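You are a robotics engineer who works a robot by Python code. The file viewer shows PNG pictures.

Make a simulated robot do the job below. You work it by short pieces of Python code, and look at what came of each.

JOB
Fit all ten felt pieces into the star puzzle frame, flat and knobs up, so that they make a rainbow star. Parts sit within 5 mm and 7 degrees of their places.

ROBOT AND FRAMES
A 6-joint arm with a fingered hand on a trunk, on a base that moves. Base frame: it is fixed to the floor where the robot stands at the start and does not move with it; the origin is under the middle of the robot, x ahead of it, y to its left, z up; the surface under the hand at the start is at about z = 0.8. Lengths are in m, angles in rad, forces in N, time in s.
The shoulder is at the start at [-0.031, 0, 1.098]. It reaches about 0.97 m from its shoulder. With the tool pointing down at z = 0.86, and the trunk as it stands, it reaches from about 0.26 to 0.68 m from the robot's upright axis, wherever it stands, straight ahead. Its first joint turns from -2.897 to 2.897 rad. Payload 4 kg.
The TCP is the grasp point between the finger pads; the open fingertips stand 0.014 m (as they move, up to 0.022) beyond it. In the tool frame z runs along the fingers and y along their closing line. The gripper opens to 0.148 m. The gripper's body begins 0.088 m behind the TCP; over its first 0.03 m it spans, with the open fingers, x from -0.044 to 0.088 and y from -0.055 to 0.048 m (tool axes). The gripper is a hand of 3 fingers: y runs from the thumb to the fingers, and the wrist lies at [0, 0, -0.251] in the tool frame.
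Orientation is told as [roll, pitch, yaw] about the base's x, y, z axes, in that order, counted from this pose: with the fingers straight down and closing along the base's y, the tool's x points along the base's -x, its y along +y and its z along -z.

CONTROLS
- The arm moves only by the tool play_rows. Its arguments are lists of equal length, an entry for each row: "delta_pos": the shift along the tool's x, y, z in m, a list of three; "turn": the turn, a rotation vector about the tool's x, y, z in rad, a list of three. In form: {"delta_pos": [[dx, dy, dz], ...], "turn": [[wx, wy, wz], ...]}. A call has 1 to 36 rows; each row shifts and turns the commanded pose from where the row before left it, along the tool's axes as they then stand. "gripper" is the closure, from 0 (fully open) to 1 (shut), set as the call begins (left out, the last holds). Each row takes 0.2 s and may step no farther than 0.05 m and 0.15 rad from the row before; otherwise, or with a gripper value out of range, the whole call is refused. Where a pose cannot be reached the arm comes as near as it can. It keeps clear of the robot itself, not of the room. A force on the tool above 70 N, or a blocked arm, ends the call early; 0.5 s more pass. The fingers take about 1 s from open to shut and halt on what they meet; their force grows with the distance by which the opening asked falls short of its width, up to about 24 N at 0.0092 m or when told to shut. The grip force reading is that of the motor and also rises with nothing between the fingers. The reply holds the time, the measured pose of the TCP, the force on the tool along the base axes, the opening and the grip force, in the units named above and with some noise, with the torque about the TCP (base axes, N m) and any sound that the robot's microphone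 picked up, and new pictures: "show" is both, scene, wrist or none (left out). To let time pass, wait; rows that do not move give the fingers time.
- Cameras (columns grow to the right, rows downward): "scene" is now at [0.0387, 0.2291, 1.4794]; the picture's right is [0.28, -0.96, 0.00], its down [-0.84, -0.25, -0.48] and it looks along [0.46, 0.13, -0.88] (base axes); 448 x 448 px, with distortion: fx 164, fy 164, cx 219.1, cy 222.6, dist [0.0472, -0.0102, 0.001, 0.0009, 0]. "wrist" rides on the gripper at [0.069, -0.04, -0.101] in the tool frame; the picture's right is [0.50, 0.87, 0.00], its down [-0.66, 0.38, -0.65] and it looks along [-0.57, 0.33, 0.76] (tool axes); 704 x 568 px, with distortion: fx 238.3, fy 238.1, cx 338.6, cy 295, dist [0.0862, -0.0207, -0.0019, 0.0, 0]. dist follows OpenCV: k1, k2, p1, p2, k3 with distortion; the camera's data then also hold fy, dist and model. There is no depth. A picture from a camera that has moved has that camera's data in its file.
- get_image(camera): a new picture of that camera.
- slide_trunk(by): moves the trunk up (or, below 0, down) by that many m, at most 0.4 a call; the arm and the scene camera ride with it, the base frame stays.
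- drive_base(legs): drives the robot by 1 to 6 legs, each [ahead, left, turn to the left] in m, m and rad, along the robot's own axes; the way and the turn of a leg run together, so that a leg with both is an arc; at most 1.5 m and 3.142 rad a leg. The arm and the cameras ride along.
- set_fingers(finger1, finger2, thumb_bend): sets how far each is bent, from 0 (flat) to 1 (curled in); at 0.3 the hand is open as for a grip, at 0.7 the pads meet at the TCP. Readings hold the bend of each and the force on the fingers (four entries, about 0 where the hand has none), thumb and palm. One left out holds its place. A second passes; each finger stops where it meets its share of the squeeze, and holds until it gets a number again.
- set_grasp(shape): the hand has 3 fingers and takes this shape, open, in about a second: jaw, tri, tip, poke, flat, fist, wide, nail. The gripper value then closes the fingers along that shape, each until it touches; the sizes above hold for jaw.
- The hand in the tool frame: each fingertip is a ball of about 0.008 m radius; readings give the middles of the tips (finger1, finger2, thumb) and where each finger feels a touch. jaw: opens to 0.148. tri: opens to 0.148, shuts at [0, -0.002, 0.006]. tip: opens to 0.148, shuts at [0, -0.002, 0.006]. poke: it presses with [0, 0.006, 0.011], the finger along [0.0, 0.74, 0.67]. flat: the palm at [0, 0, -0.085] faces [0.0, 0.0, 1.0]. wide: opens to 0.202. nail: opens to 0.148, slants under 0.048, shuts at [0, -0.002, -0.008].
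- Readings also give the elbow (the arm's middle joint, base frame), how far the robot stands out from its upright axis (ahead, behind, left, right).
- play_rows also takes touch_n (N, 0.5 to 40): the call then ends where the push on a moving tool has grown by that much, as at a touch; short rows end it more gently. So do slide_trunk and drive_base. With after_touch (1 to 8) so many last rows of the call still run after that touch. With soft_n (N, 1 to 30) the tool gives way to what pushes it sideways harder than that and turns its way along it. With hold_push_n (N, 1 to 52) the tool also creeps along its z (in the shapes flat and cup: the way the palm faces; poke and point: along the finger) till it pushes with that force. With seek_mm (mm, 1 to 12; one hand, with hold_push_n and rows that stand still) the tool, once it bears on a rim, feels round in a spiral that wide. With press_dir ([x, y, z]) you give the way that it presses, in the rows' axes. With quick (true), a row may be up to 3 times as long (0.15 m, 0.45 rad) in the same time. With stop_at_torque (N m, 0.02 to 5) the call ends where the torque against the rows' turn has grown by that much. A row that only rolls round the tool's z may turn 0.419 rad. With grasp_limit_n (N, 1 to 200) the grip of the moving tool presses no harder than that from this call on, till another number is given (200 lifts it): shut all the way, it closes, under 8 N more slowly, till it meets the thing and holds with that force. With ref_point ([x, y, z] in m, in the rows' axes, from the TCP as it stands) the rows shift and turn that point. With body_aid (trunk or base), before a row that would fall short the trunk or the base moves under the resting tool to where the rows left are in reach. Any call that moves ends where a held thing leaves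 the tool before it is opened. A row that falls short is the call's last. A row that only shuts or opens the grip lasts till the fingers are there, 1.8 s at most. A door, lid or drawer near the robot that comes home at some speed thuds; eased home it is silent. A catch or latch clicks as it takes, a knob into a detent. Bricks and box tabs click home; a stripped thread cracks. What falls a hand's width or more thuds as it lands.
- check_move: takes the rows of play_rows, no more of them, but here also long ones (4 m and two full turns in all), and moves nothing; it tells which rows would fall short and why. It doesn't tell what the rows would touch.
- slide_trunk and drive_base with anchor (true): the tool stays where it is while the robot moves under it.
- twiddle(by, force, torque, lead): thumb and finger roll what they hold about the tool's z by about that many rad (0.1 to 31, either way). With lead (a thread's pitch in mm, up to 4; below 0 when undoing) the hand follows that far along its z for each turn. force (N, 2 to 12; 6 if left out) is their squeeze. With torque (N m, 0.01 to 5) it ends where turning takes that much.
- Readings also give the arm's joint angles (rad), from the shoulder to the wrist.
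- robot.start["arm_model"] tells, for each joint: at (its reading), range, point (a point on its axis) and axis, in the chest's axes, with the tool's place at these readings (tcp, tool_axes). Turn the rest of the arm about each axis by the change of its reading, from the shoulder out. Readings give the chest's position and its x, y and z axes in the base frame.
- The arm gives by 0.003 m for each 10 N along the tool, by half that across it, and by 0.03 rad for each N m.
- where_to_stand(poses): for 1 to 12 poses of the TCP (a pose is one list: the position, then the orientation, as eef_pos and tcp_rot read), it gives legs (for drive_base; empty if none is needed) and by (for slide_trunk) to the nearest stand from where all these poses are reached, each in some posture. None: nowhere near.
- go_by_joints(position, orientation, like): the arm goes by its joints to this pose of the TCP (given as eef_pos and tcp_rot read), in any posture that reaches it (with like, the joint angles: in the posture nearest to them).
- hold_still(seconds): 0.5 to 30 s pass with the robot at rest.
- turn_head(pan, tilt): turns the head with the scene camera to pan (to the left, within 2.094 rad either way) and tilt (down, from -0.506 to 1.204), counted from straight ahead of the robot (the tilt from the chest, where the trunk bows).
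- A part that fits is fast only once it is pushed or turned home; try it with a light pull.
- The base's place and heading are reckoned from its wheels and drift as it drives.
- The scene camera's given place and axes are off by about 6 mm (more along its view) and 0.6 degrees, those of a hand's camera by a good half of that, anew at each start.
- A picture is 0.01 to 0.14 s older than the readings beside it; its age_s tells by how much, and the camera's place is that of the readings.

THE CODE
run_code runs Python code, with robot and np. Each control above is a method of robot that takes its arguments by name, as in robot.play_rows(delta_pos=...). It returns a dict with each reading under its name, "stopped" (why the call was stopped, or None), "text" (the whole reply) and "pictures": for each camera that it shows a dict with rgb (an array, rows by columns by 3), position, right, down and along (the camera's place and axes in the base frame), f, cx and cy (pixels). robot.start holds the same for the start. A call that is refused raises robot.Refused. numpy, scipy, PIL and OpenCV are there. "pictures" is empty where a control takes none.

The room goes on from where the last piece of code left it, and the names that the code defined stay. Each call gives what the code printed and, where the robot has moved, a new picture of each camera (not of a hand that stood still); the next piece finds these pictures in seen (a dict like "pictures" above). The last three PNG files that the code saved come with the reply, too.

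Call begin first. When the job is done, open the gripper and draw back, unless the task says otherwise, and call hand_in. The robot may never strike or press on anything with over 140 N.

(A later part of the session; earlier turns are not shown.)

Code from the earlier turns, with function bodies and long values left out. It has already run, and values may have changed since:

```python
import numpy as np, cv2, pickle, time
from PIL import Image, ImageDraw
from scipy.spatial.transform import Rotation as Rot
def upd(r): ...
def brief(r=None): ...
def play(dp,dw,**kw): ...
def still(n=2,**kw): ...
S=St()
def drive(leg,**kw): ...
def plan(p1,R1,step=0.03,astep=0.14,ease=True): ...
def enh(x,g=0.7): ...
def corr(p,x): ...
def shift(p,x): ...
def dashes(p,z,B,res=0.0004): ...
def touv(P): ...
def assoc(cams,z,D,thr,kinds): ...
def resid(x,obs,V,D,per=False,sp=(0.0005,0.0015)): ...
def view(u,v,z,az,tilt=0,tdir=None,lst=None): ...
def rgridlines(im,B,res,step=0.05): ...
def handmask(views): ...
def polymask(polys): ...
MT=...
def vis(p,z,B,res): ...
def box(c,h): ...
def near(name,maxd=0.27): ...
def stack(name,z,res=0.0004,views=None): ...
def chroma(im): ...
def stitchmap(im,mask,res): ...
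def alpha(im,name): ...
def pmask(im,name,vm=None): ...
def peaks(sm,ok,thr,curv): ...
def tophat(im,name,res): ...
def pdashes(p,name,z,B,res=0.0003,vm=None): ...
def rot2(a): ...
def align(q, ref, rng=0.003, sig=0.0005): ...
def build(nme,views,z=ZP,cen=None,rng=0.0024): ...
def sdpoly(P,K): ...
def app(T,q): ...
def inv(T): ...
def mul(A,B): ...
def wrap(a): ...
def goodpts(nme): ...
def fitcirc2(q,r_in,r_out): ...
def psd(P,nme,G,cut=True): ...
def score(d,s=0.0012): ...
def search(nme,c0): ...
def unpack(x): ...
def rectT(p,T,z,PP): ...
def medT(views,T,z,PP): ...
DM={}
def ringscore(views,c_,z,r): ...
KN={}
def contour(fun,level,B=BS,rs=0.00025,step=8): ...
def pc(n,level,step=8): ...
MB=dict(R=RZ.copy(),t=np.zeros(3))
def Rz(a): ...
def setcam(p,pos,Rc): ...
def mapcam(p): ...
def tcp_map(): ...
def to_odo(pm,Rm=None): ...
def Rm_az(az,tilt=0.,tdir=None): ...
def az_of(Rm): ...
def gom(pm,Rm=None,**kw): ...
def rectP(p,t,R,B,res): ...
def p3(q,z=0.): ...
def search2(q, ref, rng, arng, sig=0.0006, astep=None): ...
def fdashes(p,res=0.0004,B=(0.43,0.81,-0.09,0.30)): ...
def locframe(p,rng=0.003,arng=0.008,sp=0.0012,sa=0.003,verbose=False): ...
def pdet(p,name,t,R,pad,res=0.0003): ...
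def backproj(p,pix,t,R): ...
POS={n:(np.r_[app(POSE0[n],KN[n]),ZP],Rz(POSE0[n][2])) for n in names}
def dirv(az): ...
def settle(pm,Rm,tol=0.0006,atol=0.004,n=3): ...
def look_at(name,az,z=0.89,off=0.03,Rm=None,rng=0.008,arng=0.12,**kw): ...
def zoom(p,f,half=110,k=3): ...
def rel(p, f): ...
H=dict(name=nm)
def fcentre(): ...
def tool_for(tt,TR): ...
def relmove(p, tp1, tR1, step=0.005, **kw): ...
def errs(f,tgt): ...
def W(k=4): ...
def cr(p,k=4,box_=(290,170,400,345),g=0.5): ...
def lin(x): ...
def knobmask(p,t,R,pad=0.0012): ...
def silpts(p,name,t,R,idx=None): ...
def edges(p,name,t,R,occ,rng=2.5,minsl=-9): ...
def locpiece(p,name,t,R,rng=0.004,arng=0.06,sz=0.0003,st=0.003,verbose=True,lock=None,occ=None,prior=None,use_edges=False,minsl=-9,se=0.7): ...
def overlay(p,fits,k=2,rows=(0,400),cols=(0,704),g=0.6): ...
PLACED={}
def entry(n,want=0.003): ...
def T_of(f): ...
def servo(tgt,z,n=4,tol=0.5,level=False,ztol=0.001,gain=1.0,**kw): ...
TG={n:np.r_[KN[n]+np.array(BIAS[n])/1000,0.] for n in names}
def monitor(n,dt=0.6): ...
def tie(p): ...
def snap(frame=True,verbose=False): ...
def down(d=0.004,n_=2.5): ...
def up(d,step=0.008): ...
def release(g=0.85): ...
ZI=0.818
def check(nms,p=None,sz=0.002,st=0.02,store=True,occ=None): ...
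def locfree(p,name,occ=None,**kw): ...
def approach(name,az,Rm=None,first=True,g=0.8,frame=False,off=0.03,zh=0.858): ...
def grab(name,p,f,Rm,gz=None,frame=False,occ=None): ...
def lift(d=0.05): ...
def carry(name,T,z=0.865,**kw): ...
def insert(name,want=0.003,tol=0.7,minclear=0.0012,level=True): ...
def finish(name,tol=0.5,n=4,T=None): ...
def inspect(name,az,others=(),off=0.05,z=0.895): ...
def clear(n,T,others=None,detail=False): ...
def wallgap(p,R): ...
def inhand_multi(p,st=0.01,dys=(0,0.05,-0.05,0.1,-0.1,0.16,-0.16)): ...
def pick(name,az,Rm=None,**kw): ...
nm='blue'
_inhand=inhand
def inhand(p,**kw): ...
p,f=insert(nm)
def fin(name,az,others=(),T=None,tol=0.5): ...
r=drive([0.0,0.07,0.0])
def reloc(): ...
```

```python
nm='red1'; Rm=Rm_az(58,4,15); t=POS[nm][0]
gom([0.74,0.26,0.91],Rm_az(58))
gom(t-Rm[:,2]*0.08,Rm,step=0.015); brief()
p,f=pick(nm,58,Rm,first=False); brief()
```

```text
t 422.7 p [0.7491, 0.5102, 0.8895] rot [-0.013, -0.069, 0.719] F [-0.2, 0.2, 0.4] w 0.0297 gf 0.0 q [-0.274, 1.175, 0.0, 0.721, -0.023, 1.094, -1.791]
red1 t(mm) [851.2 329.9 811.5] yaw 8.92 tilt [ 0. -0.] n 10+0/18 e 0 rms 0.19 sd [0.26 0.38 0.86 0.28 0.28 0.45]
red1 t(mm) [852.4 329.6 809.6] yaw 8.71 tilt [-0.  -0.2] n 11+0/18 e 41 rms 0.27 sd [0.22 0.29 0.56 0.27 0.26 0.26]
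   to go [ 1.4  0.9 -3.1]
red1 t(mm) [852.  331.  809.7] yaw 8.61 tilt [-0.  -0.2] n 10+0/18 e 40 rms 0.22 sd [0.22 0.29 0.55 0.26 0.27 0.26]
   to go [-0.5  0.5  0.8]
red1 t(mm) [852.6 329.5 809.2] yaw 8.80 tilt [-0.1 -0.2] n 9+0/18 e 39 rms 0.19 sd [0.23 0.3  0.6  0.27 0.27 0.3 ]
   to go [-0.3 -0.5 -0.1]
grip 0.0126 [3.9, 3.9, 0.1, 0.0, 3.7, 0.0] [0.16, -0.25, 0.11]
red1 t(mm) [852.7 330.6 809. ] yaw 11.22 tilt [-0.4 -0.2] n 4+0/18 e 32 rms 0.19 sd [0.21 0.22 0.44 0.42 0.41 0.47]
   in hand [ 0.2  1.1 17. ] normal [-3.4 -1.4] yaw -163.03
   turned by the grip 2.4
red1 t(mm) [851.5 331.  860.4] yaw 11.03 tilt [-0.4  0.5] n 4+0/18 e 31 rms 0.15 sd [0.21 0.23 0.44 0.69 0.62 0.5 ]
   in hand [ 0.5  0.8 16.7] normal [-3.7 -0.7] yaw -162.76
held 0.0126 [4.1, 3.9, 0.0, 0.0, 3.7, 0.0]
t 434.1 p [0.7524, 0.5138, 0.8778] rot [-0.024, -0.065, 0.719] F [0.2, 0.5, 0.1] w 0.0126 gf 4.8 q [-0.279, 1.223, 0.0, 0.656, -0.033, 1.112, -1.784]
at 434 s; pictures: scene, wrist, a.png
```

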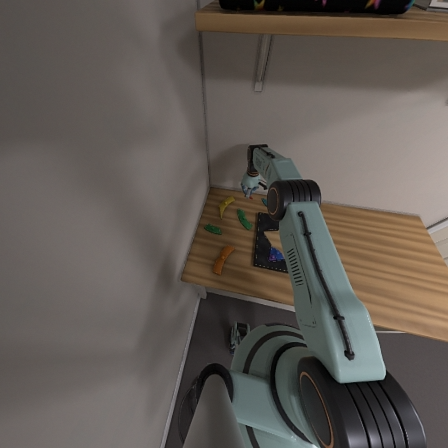

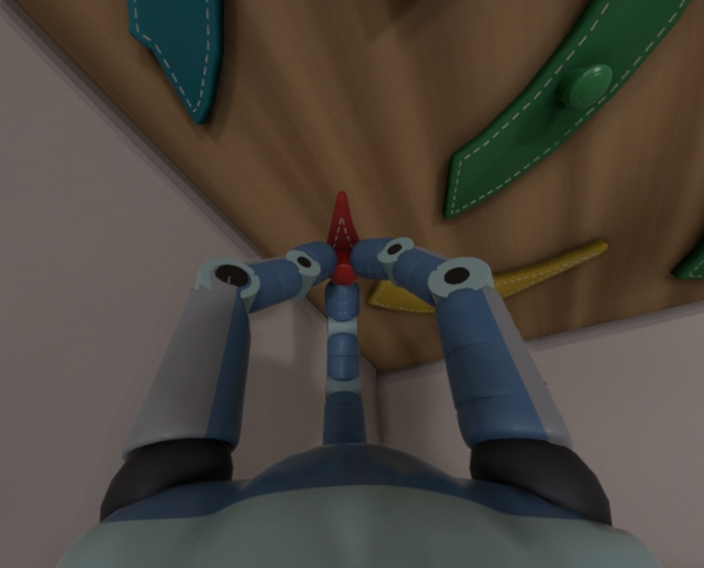

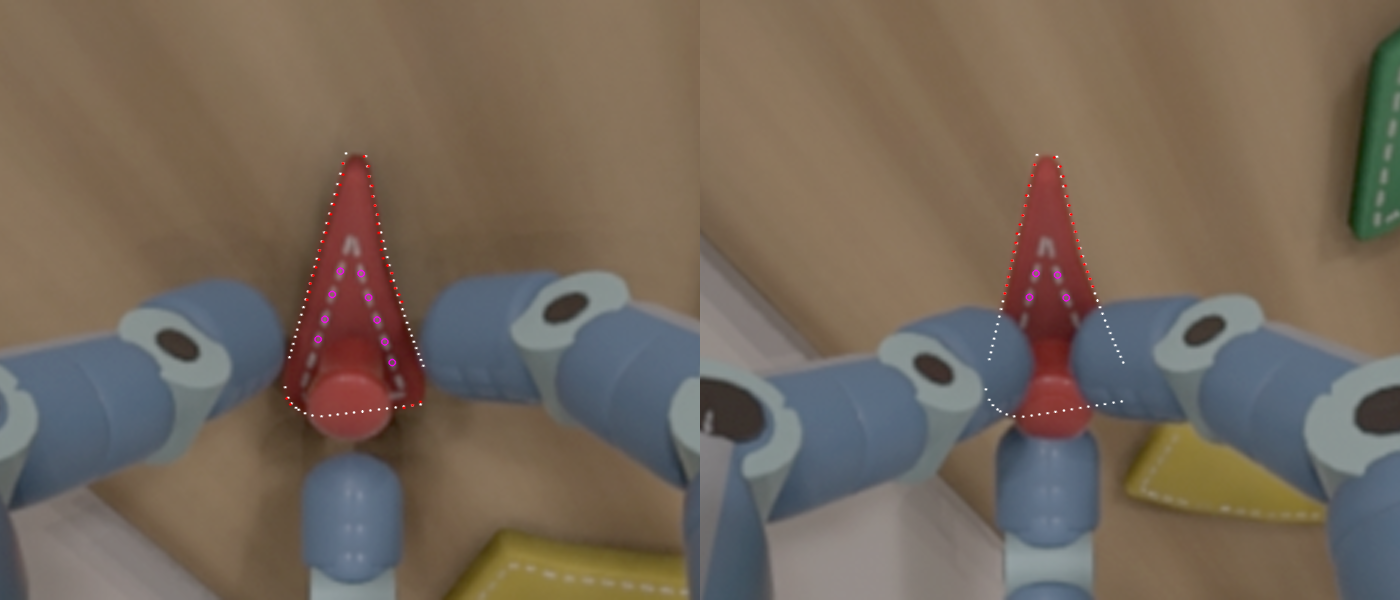

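```python
p,f=insert(nm,want=0.0035)
Image.fromarray(zoom(p,f)).save('a.png')
```

```text
entry red1 [-5.9 -0.1 -0.3] {'frame': 3.9}
t 437.7 p [0.6863, 0.2633, 0.878] rot [-0.01, -0.064, 0.522] F [-0.6, 0.7, 0.6] w 0.0109 gf 5.3 q [0.063, 0.796, 0.0, 1.571, 0.035, 0.628, -1.969]
0 d [ 2.77 -0.63] yaw -1.08 worst 3.03 bot [851.1 851.9] tilt [ 0.6 -1.1] n 4 31 89 hand [ 0.3  1.  16.7] {'frame': 1.8} F [0.08, 0.29, -0.55]
1 d [-1.81  0.52] yaw 0.06 worst 1.89 bot [836.1 836.2] tilt [-0.   0.1] n 4 31 71 hand [ 0.3  1.  16.7] {'frame': 4.4} F [0.25, -0.19, 0.37]
0 d [-1.8   0.52] yaw 0.06 worst 1.88 bot [836.1 836.1] tilt [-0.   0.1] n 4 31 72 hand [ 0.3  1.  16.7] {'frame': 4.4} F [0.25, -0.19, 0.37]
1 d [-0.09 -0.46] yaw -0.63 worst 0.82 bot [821.5 822.1] tilt [-0.7  1. ] n 4 31 68 hand [ 0.2  0.7 16.7] {'frame': 3.6} F [-0.23, -0.21, -0.02]
2 d [0.15 0.89] yaw 0.62 worst 1.26 bot [822.3 823.2] tilt [ 0.1 -1. ] n 3 31 68 hand [ 0.2  1.1 16.9] {'frame': 3.1} F [0.24, 0.19, -0.15]
3 d [ 0.39 -0.31] yaw -0.4 worst 0.56 bot [821.6 822.1] tilt [-0.1 -0.5] n 3 30 66 hand [ 0.2  0.8 16.8] {'frame': 3.4} F [-0.01, 0.21, 0.12]
0 d [ 0.38 -0.4 ] yaw -0.58 worst 0.66 bot [821.7 822.1] tilt [-0.  -0.4] n 3 30 66 hand [ 0.2  0.8 16.8] {'frame': 3.3} F [-0.01, 0.21, 0.12]
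1 d [-0.75 -0.31] yaw 0.87 worst 1.02 bot [808.3 809.4] tilt [-0.1 -1.2] n 3 31 64 hand [ 0.2  1.2 16.9] {'frame': 3.7} F [0.3, 0.17, 0.19]
at 445 s; pictures: scene, wrist, a.png
```

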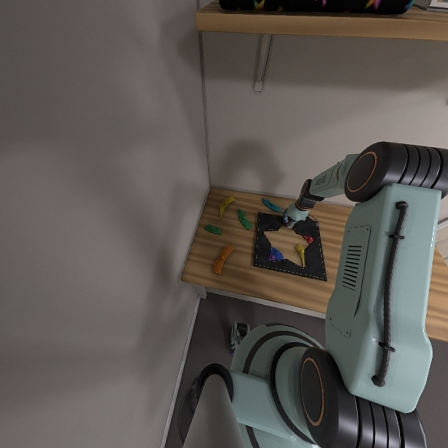

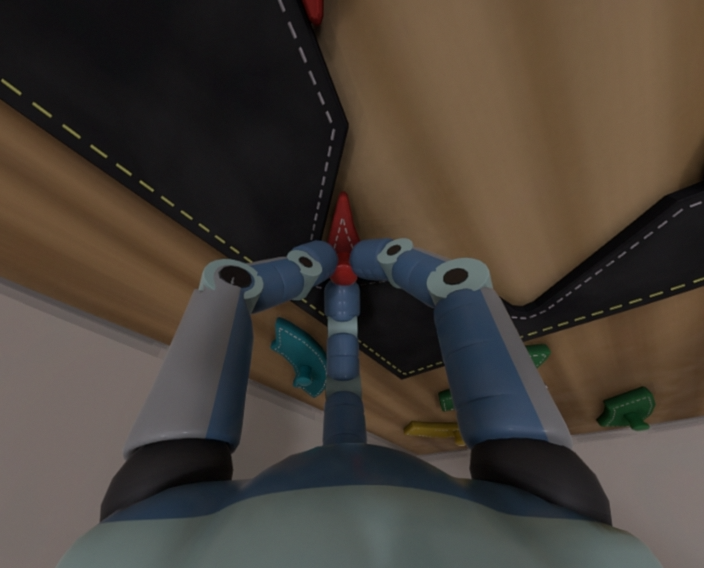

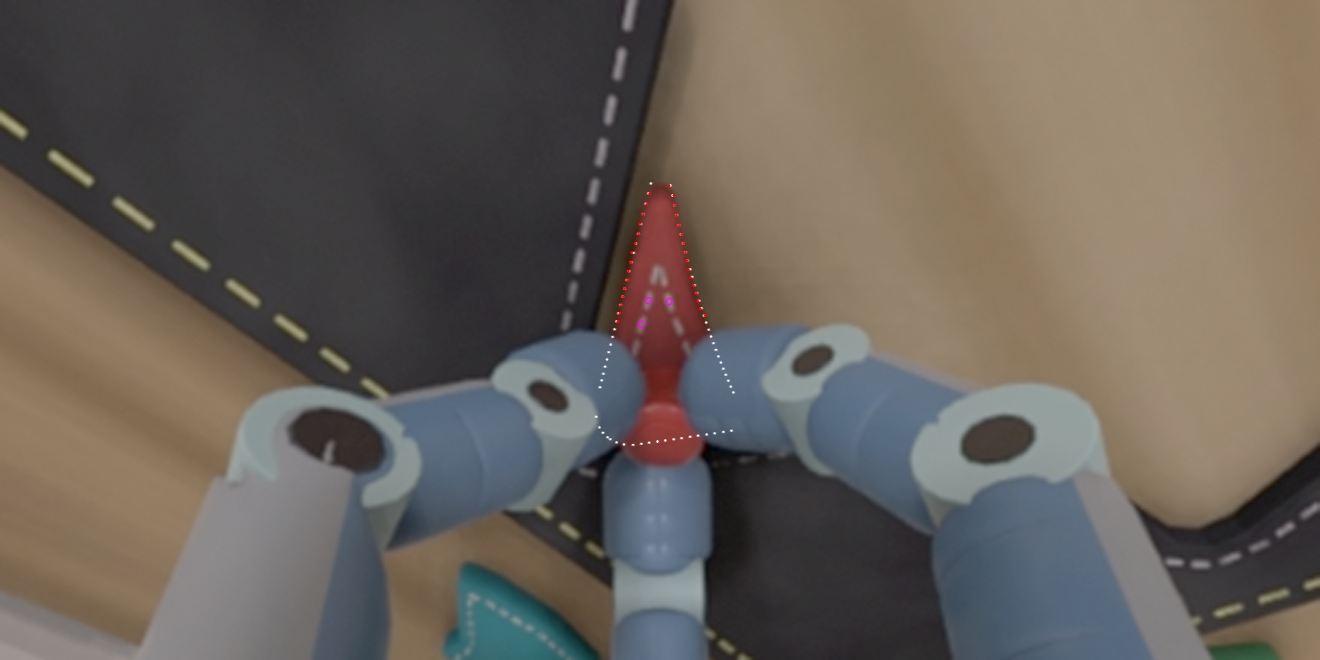

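```python
fin(nm,20,['red2'],tol=0.7);
```

```text
0 d [-6.56 -0.44] yaw 0.6 worst 6.72 bot [808.2 809.3] tilt [-0.2 -1.1] n 3 31 62 hand [ 0.1  1.1 16.9] {'frame': 3.8} F [0.3, 0.17, 0.19]
1 d [-0.27 -0.07] yaw -0.18 worst 0.34 bot [809.1 809.3] tilt [-0.1 -0.1] n 3 30 59 hand [ 0.3  0.9 16.7] {'frame': 0.7} F [0.12, 0.29, 0.06]
STOPPED: stopped in row 4: the force on the tool changed by as much as was asked; the commanded pose now lies on the row's line, as far along as the tool got
mean F [-0.03, 0.41, 0.71] [0.0, -0.02, 0.01]
0 d [0.06 0.05] yaw 0.12 worst 0.17 bot [806.5 806.8] tilt [-0.2 -0.2] n 4 31 61 hand [ 0.3  1.  16.7] {'frame': 0.4} F [-0.03, 0.41, 0.71]
open 0.0222 [0.0, 0.0, 0.1, 0.1, 0.0, 0.0]
red1     off nominal [ 0.  -0.5] yaw 0.89 z 818.4 tilt [ 0.6 -0. ] n 10/18 rms 0.27
red2 not seen well
{'frame': 0.4}
at 456 s; pictures: scene, wrist, a.png, b.png
```

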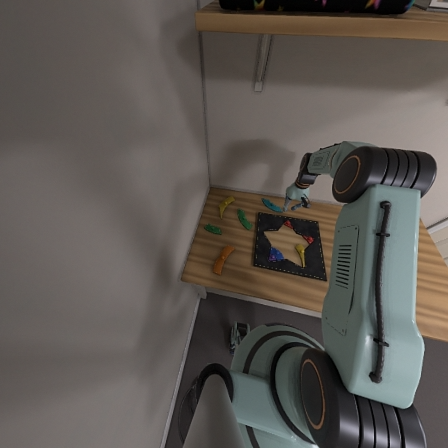

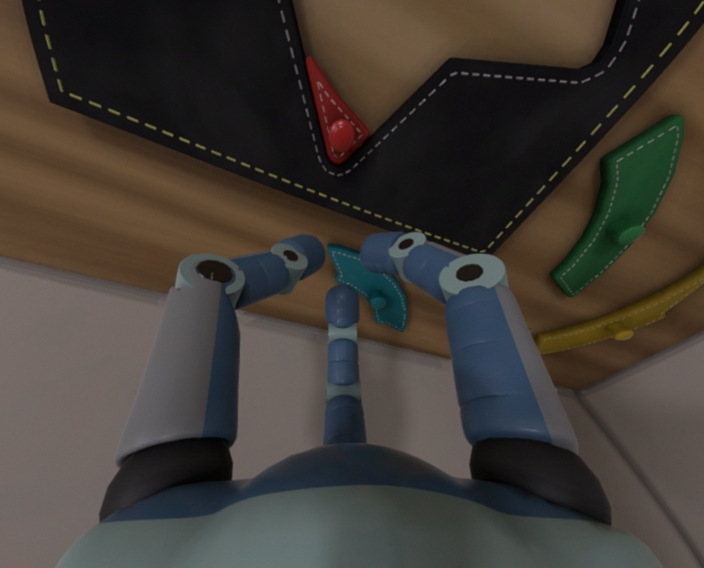

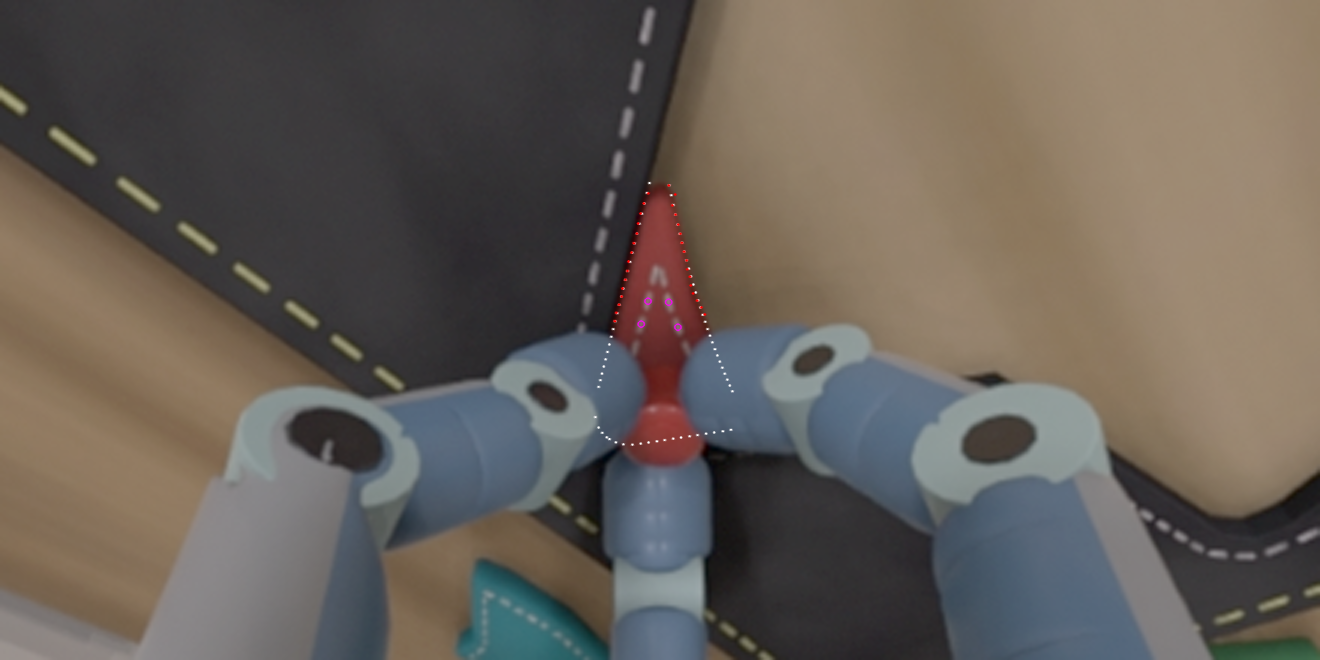

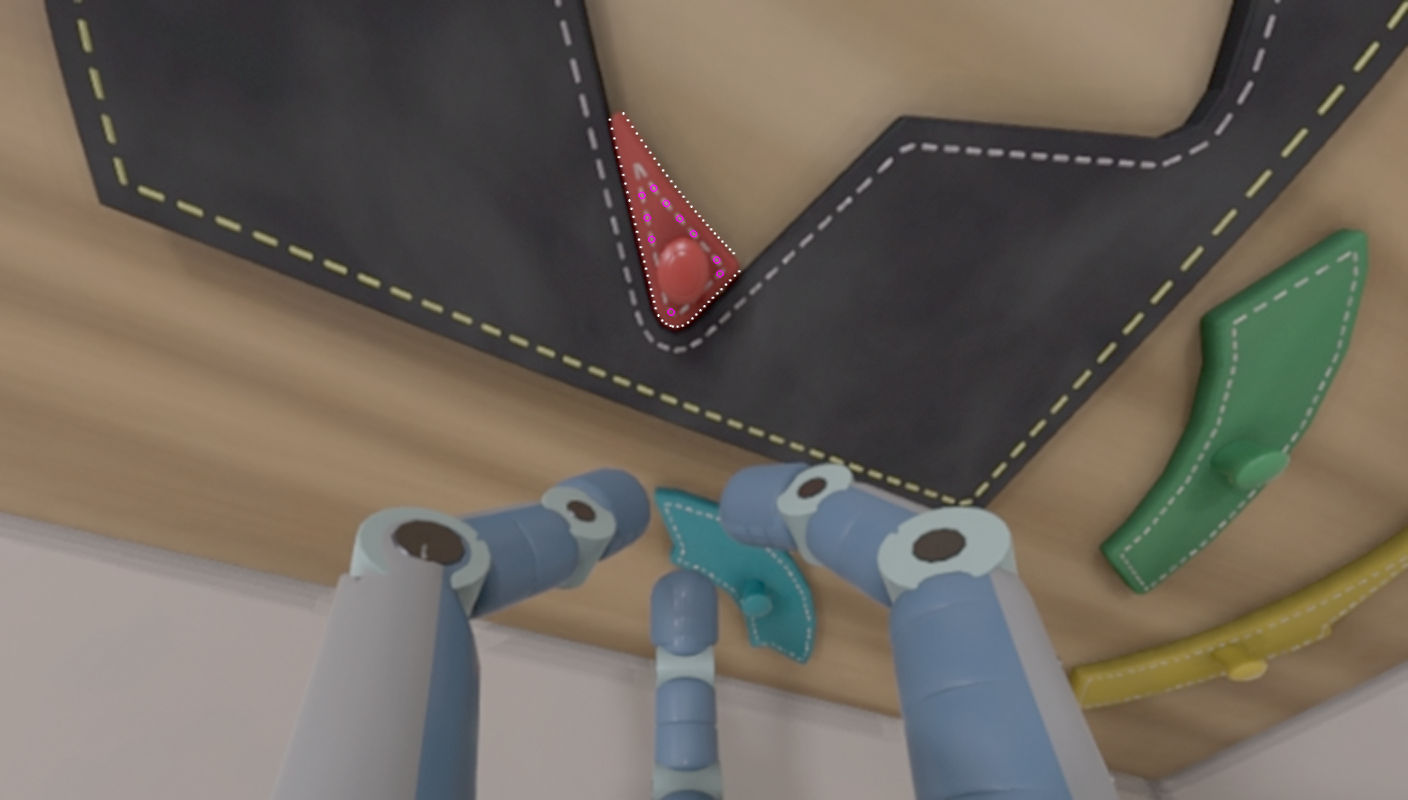

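```python
acc={}
def survey(spots,nms):
    acc={n:[] for n in nms}
    for u,v,az in spots:
        gom([u,v,0.895],Rm_az(az),gripper=0.8); still(); p=snap(True)
        for n in nms:
            T=PLACED.get(n,TG[n]); c_=np.r_[T[:2],ZI]
            if np.linalg.norm(c_-p['position'])>0.24: continue
            f=locpiece(p,n,c_,Rz(T[2]),rng=0.0022,arng=0.05,sz=0.0002,st=0.002,verbose=False,occ=MT)
            if f is not None and f['n']>=0.5*len(DM[n]): acc[n].append(T_of(f))
    for n in nms:
        if acc[n]:
            a_=np.array(acc[n]); PLACED[n]=a_.mean(0); print('%-8s'%n,len(a_),'off',((PLACED[n][:2]-KN[n])*1000).round(2),'yaw %.2f'%np.degrees(PLACED[n][2]),'spread',(a_.std(0)*[1000,1000,57.3]).round(2))
        else: print(n,'not seen')
    return p
p=survey([(0.73,0.09,40),(0.67,0.04,20),(0.63,0.0,-60),(0.66,0.02,-130)],['red1','red2','yellow2'])
print(clear('orange',TG['orange'],detail=True)); E=entry('orange')
nm='orange'; gom([0.55,0.28,0.90],Rm_az(60))
p,f=pick(nm,135); brief()
```

```text
red1     1 off [ 0.37 -0.24] yaw 1.49 spread [0. 0. 0.]
red2     3 off [ 0.43 -0.81] yaw -0.22 spread [0.14 0.06 0.15]
yellow2  2 off [ 0.31 -0.44] yaw 0.19 spread [0.04 0.06 0.02]
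{'frame': 0.7, 'yellow2': 0.9, 'red2': 0.9, 'red1': 0.1}
entry orange [-0.5  0.4  1. ] {'frame': 1.1, 'yellow2': 0.9, 'red2': 0.9, 'red1': 1.4}
orange t(mm) [480.  399.9 809.7] yaw 110.02 tilt [-0.1 -0.1] n 48+0/71 e 0 rms 0.21 sd [0.03 0.04 0.14 0.25 0.18 0.05]
orange t(mm) [481.  400.5 810.2] yaw 109.89 tilt [0. 0.] n 37+0/71 e 0 rms 0.22 sd [0.03 0.06 0.16 0.24 0.21 0.07]
orange t(mm) [479.7 401.2 811.1] yaw 109.78 tilt [ 0.1 -0.4] n 36+0/71 e 72 rms 0.27 sd [0.03 0.04 0.11 0.2  0.15 0.05]
   to go [-0.2 -1.   1.3]
orange t(mm) [480.9 400.3 811.1] yaw 109.83 tilt [ 0.1 -0.4] n 36+0/71 e 67 rms 0.27 sd [0.03 0.04 0.11 0.22 0.14 0.05]
   to go [-0.3 -0.1  0.3]
grip 0.0131 [5.3, 5.1, 0.0, 0.1, 5.5, 0.0] [0.08, -0.25, 0.14]
orange t(mm) [481.6 399.4 810.5] yaw 114.54 tilt [-0.9 -0.1] n 29+0/71 e 67 rms 0.28 sd [0.03 0.07 0.13 0.25 0.15 0.07]
   in hand [ 0.5 -0.1 17. ] normal [-0.  1.] yaw 170.72
   turned by the grip 4.7
orange t(mm) [480.7 399.3 860.4] yaw 114.16 tilt [ 0.3 -1.2] n 30+0/71 e 67 rms 0.20 sd [0.03 0.06 0.15 0.28 0.19 0.06]
   in hand [ 0.4 -0.  16.1] normal [0.9 0.1] yaw 171.07
held 0.0128 [5.6, 5.4, 0.1, 0.1, 5.3, 0.0]
t 486.5 p [0.3769, 0.4972, 0.8769] rot [0.002, -0.007, 2.064] F [0.2, -0.7, -0.4] w 0.0128 gf 7.4 q [-0.674, 0.585, 0.0, 2.124, -0.127, 0.368, -2.627]
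at 487 s; pictures: scene, wrist, a.png
```

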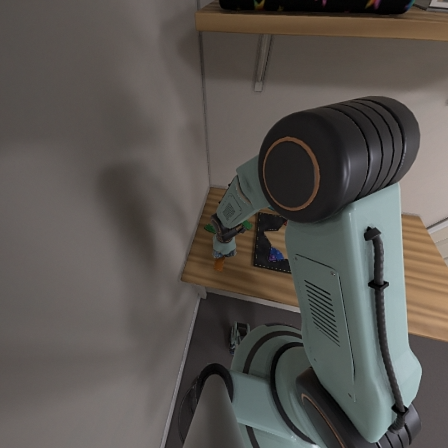

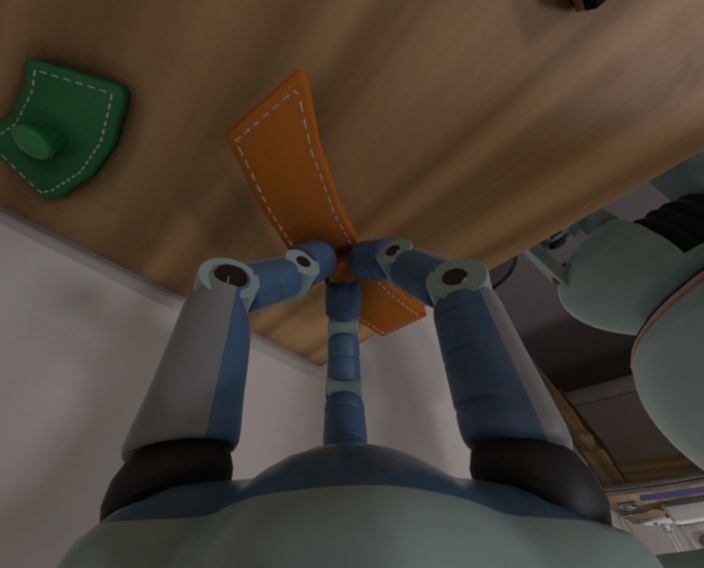

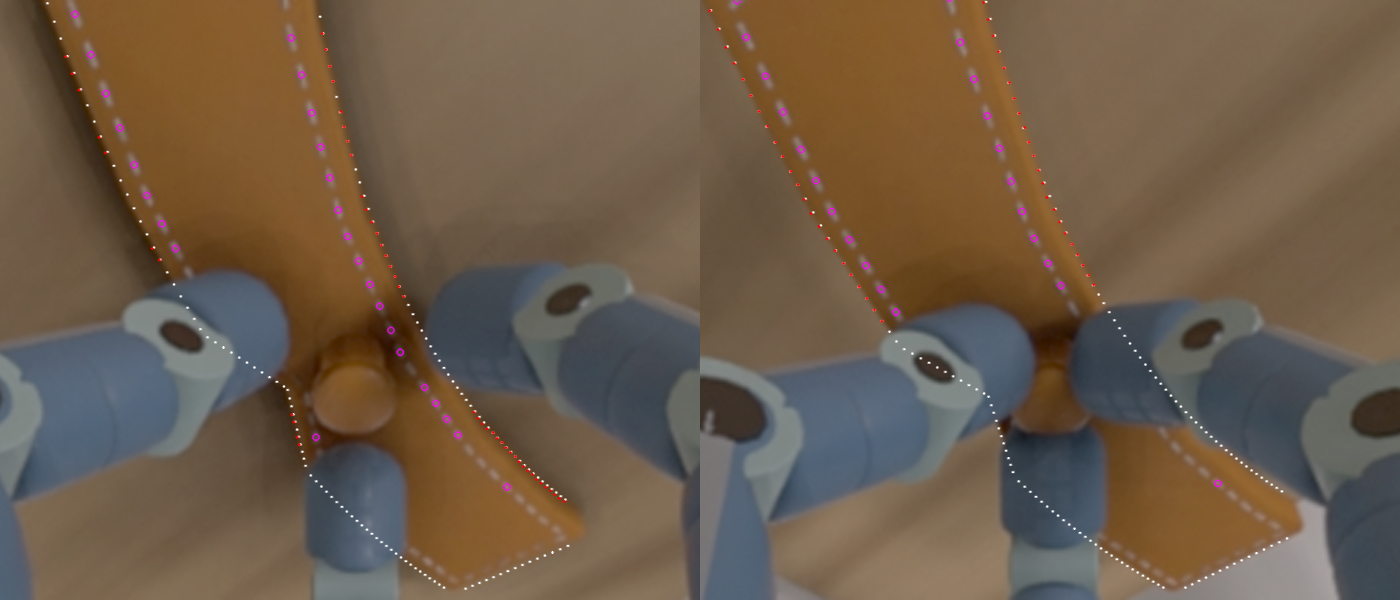

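```python
def meas(tgt,tag=''):
    p=snap(True); f=inhand(p,verbose=False) if p['info'] else None
    if f is None: raise RuntimeError('no fix')
    e=errs(f,tgt); f['e']=e; f['c']=clear(f['name'],T_of(f)).min()*1000
    print(tag,'d',e['d'],'yaw',e['yaw'],'worst',e['worst'],'bot',e['bottom'],'tilt',e['tilt'],'n',f['n'],f['ne'],p['info']['n'],clear(f['name'],T_of(f),detail=True),'F',S.r.get('mean force'))
    return p,f
def stepto(p,f,tgt,z,gain=1.0,lev=0.008,step=0.002,**kw):
    Rd=Rz(tgt[2])@f['R'].T if np.hypot(*f['R'][:2,2])>lev else Rz(wrap(tgt[2]-f['yaw']))
    Rd=Rot.from_rotvec(Rot.from_matrix(Rd).as_rotvec()*gain).as_matrix()
    mid=f['t']-f['R'][:,2]*0.008; goal=np.r_[mid[:2]+gain*(tgt[:2]-mid[:2]),z-0.008]
    r=relmove(p,goal+Rd@(p['tp']-mid),Rd@p['tR'],step=step,**kw); st_=r['stopped']; still(); return st_
def hover(name,E,need,n=10,zb=0.0025):
    z=ZI+0.010+zb
    for i in range(n):
        p,f=meas(E,'h%d'%i)
        if f['c']>=need and abs(f['t'][2]-z)<0.001 and np.ptp(f['e']['bottom'])<2.0: return p,f,True
        if stepto(p,f,E,z,gain=1.0 if f['e']['worst']>1.2 else 0.7,step=0.003,touch_n=3): break
    p,f=meas(E,'h'); return p,f,False
TG['orange']=np.r_[KN['orange']+np.array([0.3,-0.3])/1000,0.003]; print(clear(nm,TG[nm],detail=True))
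E=entry(nm); carry(nm,E)
p,f=meas(E); stepto(p,f,E,ZI+0.03,step=0.006); p,f=meas(E); stepto(p,f,E,ZI+0.016,step=0.004,touch_n=3)
p,f,ok=hover(nm,E,0.6); print(ok)
Image.fromarray(overlay(p,[f])).save('a.png')
```

```text
{'frame': 1.0, 'yellow2': 0.9, 'red2': 1.0, 'red1': 0.6}
entry orange [-0.3  0.3  0.7] {'frame': 1.1, 'yellow2': 0.9, 'red2': 0.9, 'red1': 1.4}
t 491.1 p [0.6376, 0.2161, 0.883] rot [-0.003, -0.001, 0.078] F [-0.6, -0.3, -0.1] w 0.0115 gf 7.0 q [0.129, 0.714, 0.0, 1.737, 0.017, 0.606, -1.576]
 d [0.05 0.84] yaw 0.1 worst 1.08 bot [855.4 857.3] tilt [ 0.5 -1. ] n 28 34 92 {'frame': 0.4, 'yellow2': 0.4, 'red2': 1.4, 'red1': 1.7} F [-0.14, 0.26, -0.32]
 d [ 0.1  -0.23] yaw 0.61 worst 1.27 bot [837.8 843.2] tilt [-2.  -0.7] n 34 30 97 {'frame': 0.7, 'yellow2': 1.7, 'red2': -0.1, 'red1': 2.0} F [0.05, -0.3, -0.36]
h0 d [ 0.01 -0.65] yaw 0.25 worst 0.98 bot [823.6 823.9] tilt [-0.2  0.2] n 34 42 93 {'frame': 0.5, 'yellow2': 1.6, 'red2': 0.0, 'red1': 1.5} F [-0.17, -0.11, -0.43]
h1 d [-0.11  0.32] yaw 0.33 worst 0.75 bot [819.9 820.2] tilt [ 0.1 -0. ] n 36 43 98 {'frame': 0.9, 'yellow2': 0.9, 'red2': 0.8, 'red1': 2.0} F [0.08, 0.11, -0.35]
True
at 496 s; pictures: scene, wrist, a.png
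```

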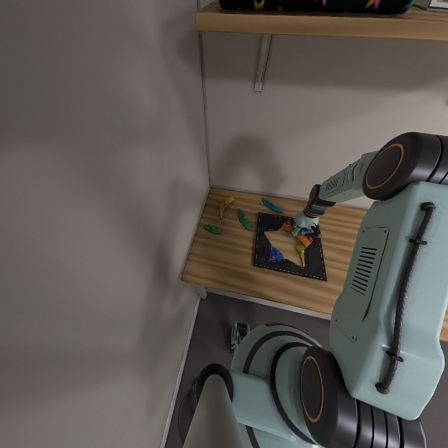

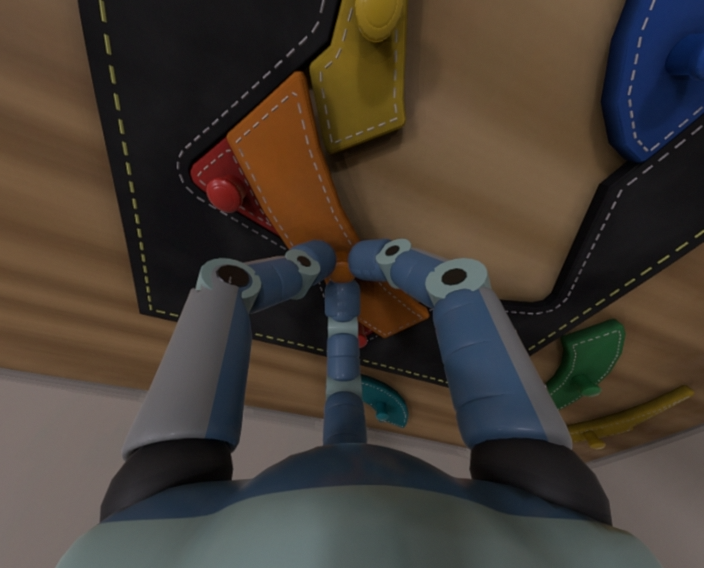

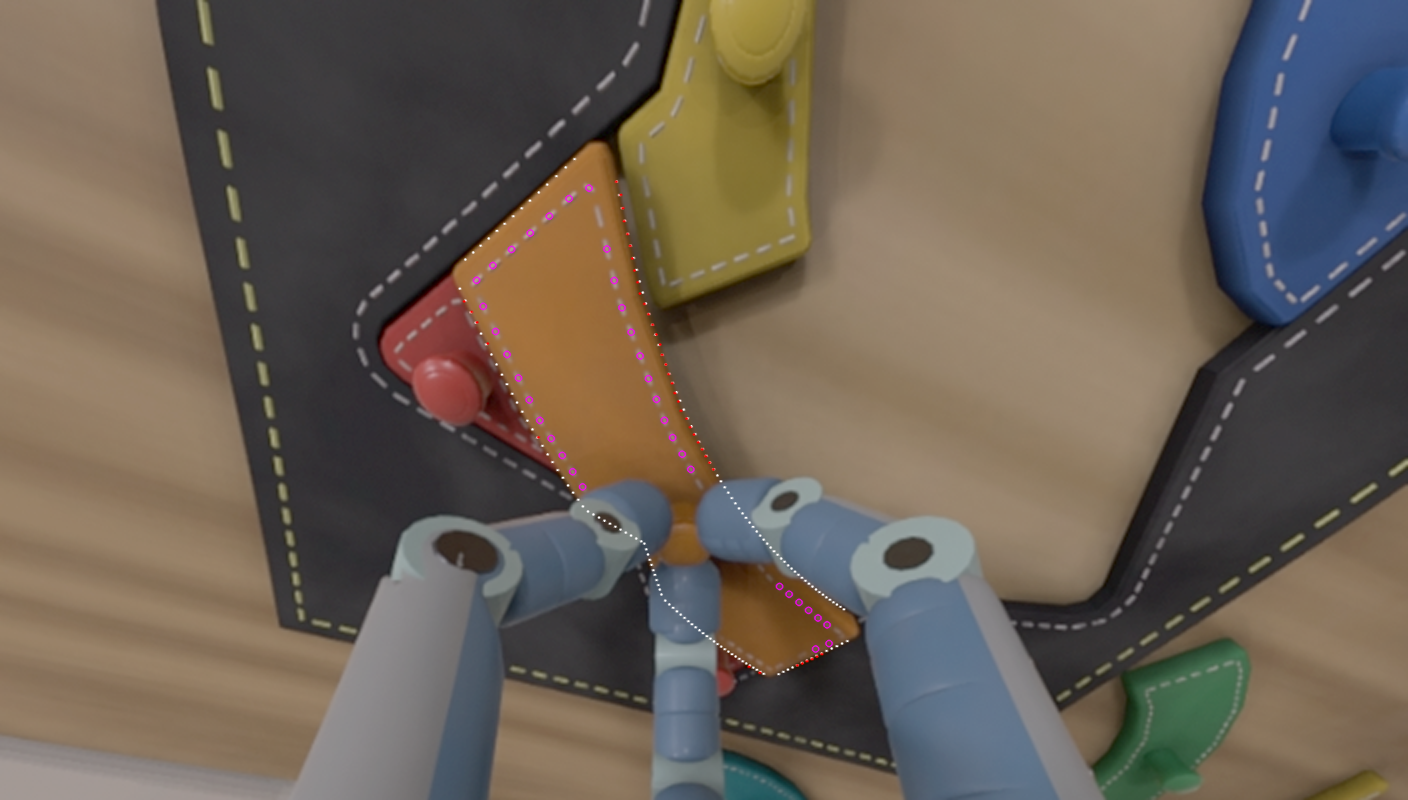

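```python
def vdown(d,n_=2.5,step=0.0012):
    k=int(np.ceil(d/step)); v=S.R.T@np.array([0,0,-d/k]); r=play([v.tolist()]*k,[[0,0,0]]*k,touch_n=n_); st_=r['stopped']; still(); return st_
def sink(name,E,p,f):
    for i in range(4):
        d=min(0.0045,f['t'][2]-(ZI+0.001))
        if d<0.0007: return p,f,True
        st_=vdown(d); p,f=meas(E,'s%d'%i)
        if st_ or np.ptp(f['e']['bottom'])>3.5: return p,f,f['t'][2]<ZI+0.0015
    return p,f,True
p,f,ok=sink(nm,E,p,f); print(ok)
Image.fromarray(overlay(p,[f])).save('a.png')
```

```text
s0 d [-0.23  0.44] yaw 0.74 worst 1.35 bot [816.4 817.5] tilt [-0.2  0.5] n 35 51 101 {'frame': 0.7, 'yellow2': 1.0, 'red2': 0.5, 'red1': 2.6} F [-0.07, -0.02, -0.63]
s1 d [-0.66  0.54] yaw 0.84 worst 1.94 bot [811.5 812.9] tilt [0.3 0.4] n 40 36 100 {'frame': 0.7, 'yellow2': 0.8, 'red2': 0.7, 'red1': 3.2} F [0.55, 0.45, 0.01]
s2 d [-0.44 -0.01] yaw 0.42 worst 0.99 bot [808.9 809.3] tilt [ 0.2 -0.1] n 35 44 103 {'frame': 0.6, 'yellow2': 1.0, 'red2': 0.6, 'red1': 2.3} F [-0.2, -0.08, -0.37]
True
at 501 s; pictures: scene, wrist, a.png
```

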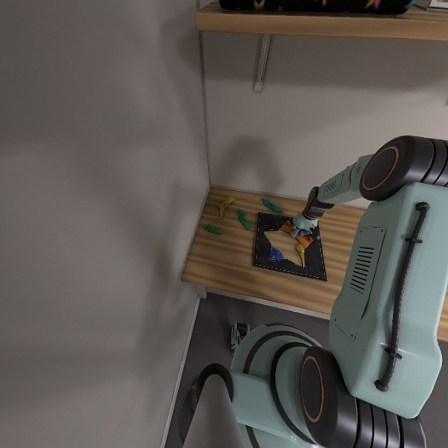

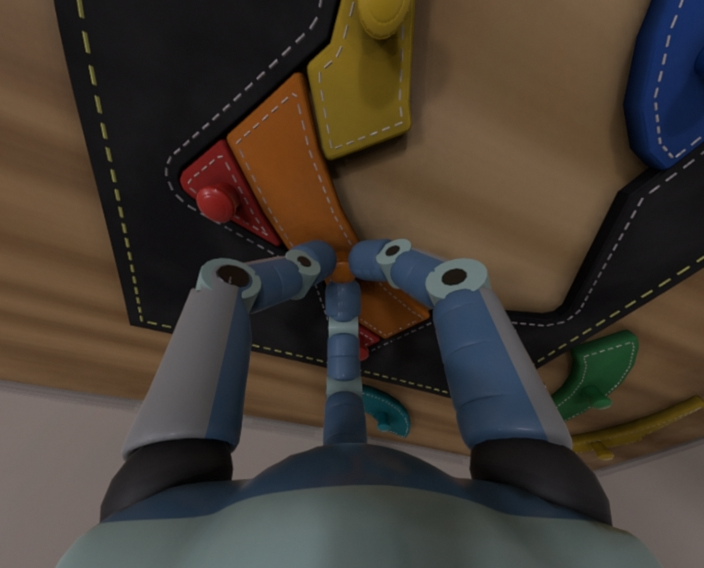

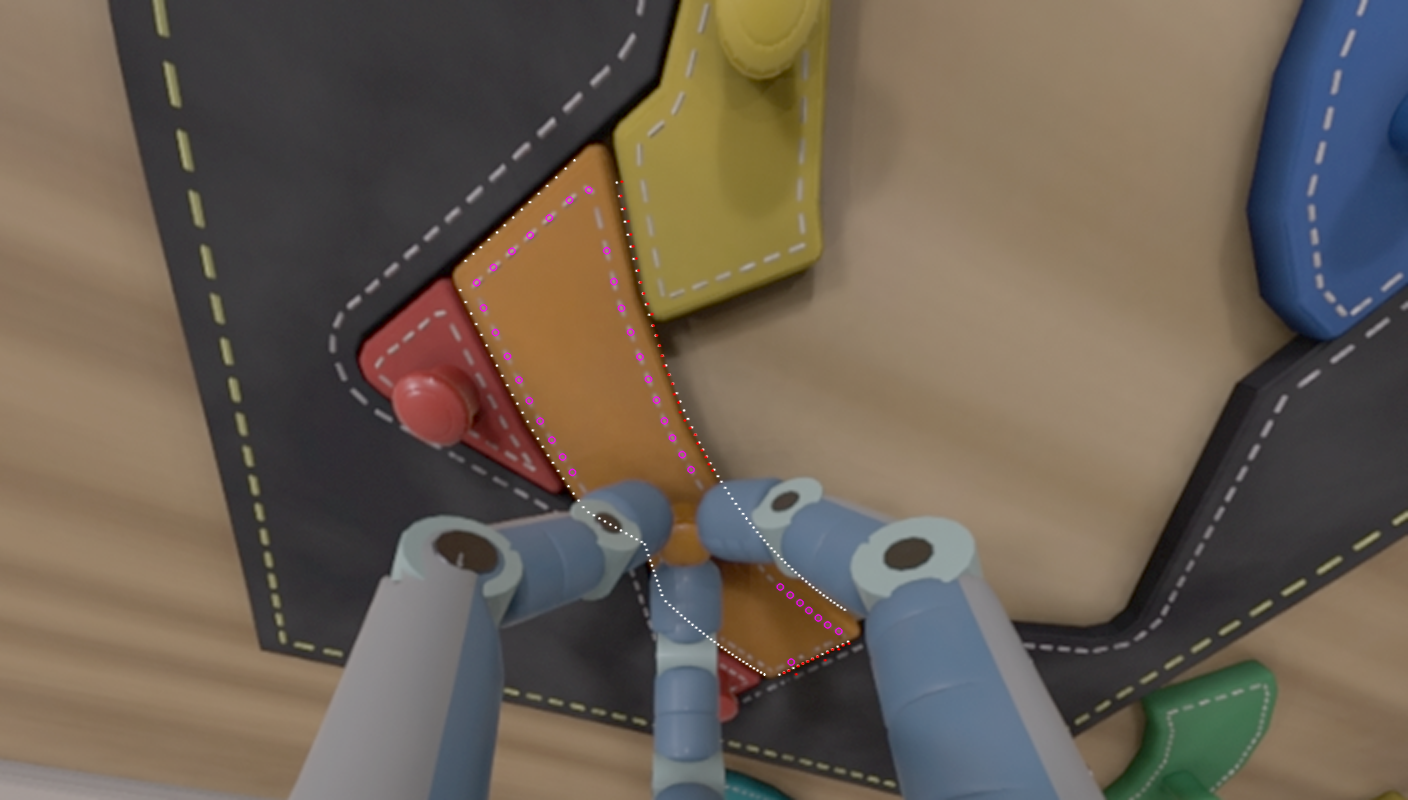

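```python
TG['orange']=np.r_[KN['orange']+np.array([0.5,-0.45])/1000,0.0]
fin(nm,-30,['red1','red2','yellow2'],tol=0.55);
```

```text
0 d [-0.91  0.39] yaw 1.03 worst 2.35 bot [808.9 809.2] tilt [ 0.1 -0.1] n 34 44 101 hand [ 0.2  0.4 15.9] {'frame': 0.6, 'yellow2': 1.0, 'red2': 0.6, 'red1': 2.4} F [-0.2, -0.08, -0.37]
STOPPED: stopped in row 1: the force on the tool changed by as much as was asked; the commanded pose now lies on the row's line, as far along as the tool got
0 d [-0.    0.19] yaw 0.66 worst 0.95 bot [808.7 809. ] tilt [-0.3  0.1] n 36 43 103 hand [ 0.1  0.4 15.8] {'frame': 0.6, 'yellow2': 1.4, 'red2': 0.4, 'red1': 1.0} F [-0.26, 0.34, 0.22]
STOPPED: stopped in row 3: the force on the tool changed by as much as was asked; the commanded pose now lies on the row's line, as far along as the tool got
mean F [0.13, -0.03, 1.32] [0.03, -0.01, -0.02]
0 d [0.07 0.14] yaw 0.35 worst 0.55 bot [808.6 809.3] tilt [ 0.4 -0.2] n 33 39 98 hand [ 0.1  0.2 15.6] {'frame': 0.6, 'yellow2': 1.2, 'red2': 0.6, 'red1': 0.5} F [0.13, -0.03, 1.32]
open 0.0219 [0.0, 0.0, 0.1, 0.0, 0.0, 0.1]
orange   off nominal [ 0.7 -0.2] yaw 0.39 z 818.6 tilt [ 0.6 -0.3] n 64/71 rms 0.20
red1     off nominal [-0.2 -0.4] yaw 1.26 z 819.0 tilt [0.1 0.2] n 10/18 rms 0.12
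red2     off nominal [ 0.4 -0.9] yaw -0.11 z 817.9 tilt [0.3 0.1] n 11/19 rms 0.24
yellow2  off nominal [-0.1 -0.9] yaw 0.01 z 817.0 tilt [ 0.8 -0.6] n 10/38 rms 0.26
{'frame': 0.5, 'yellow2': 1.3, 'red2': 0.7, 'red1': 0.1}
at 512 s; pictures: scene, wrist, a.png, b.png
```

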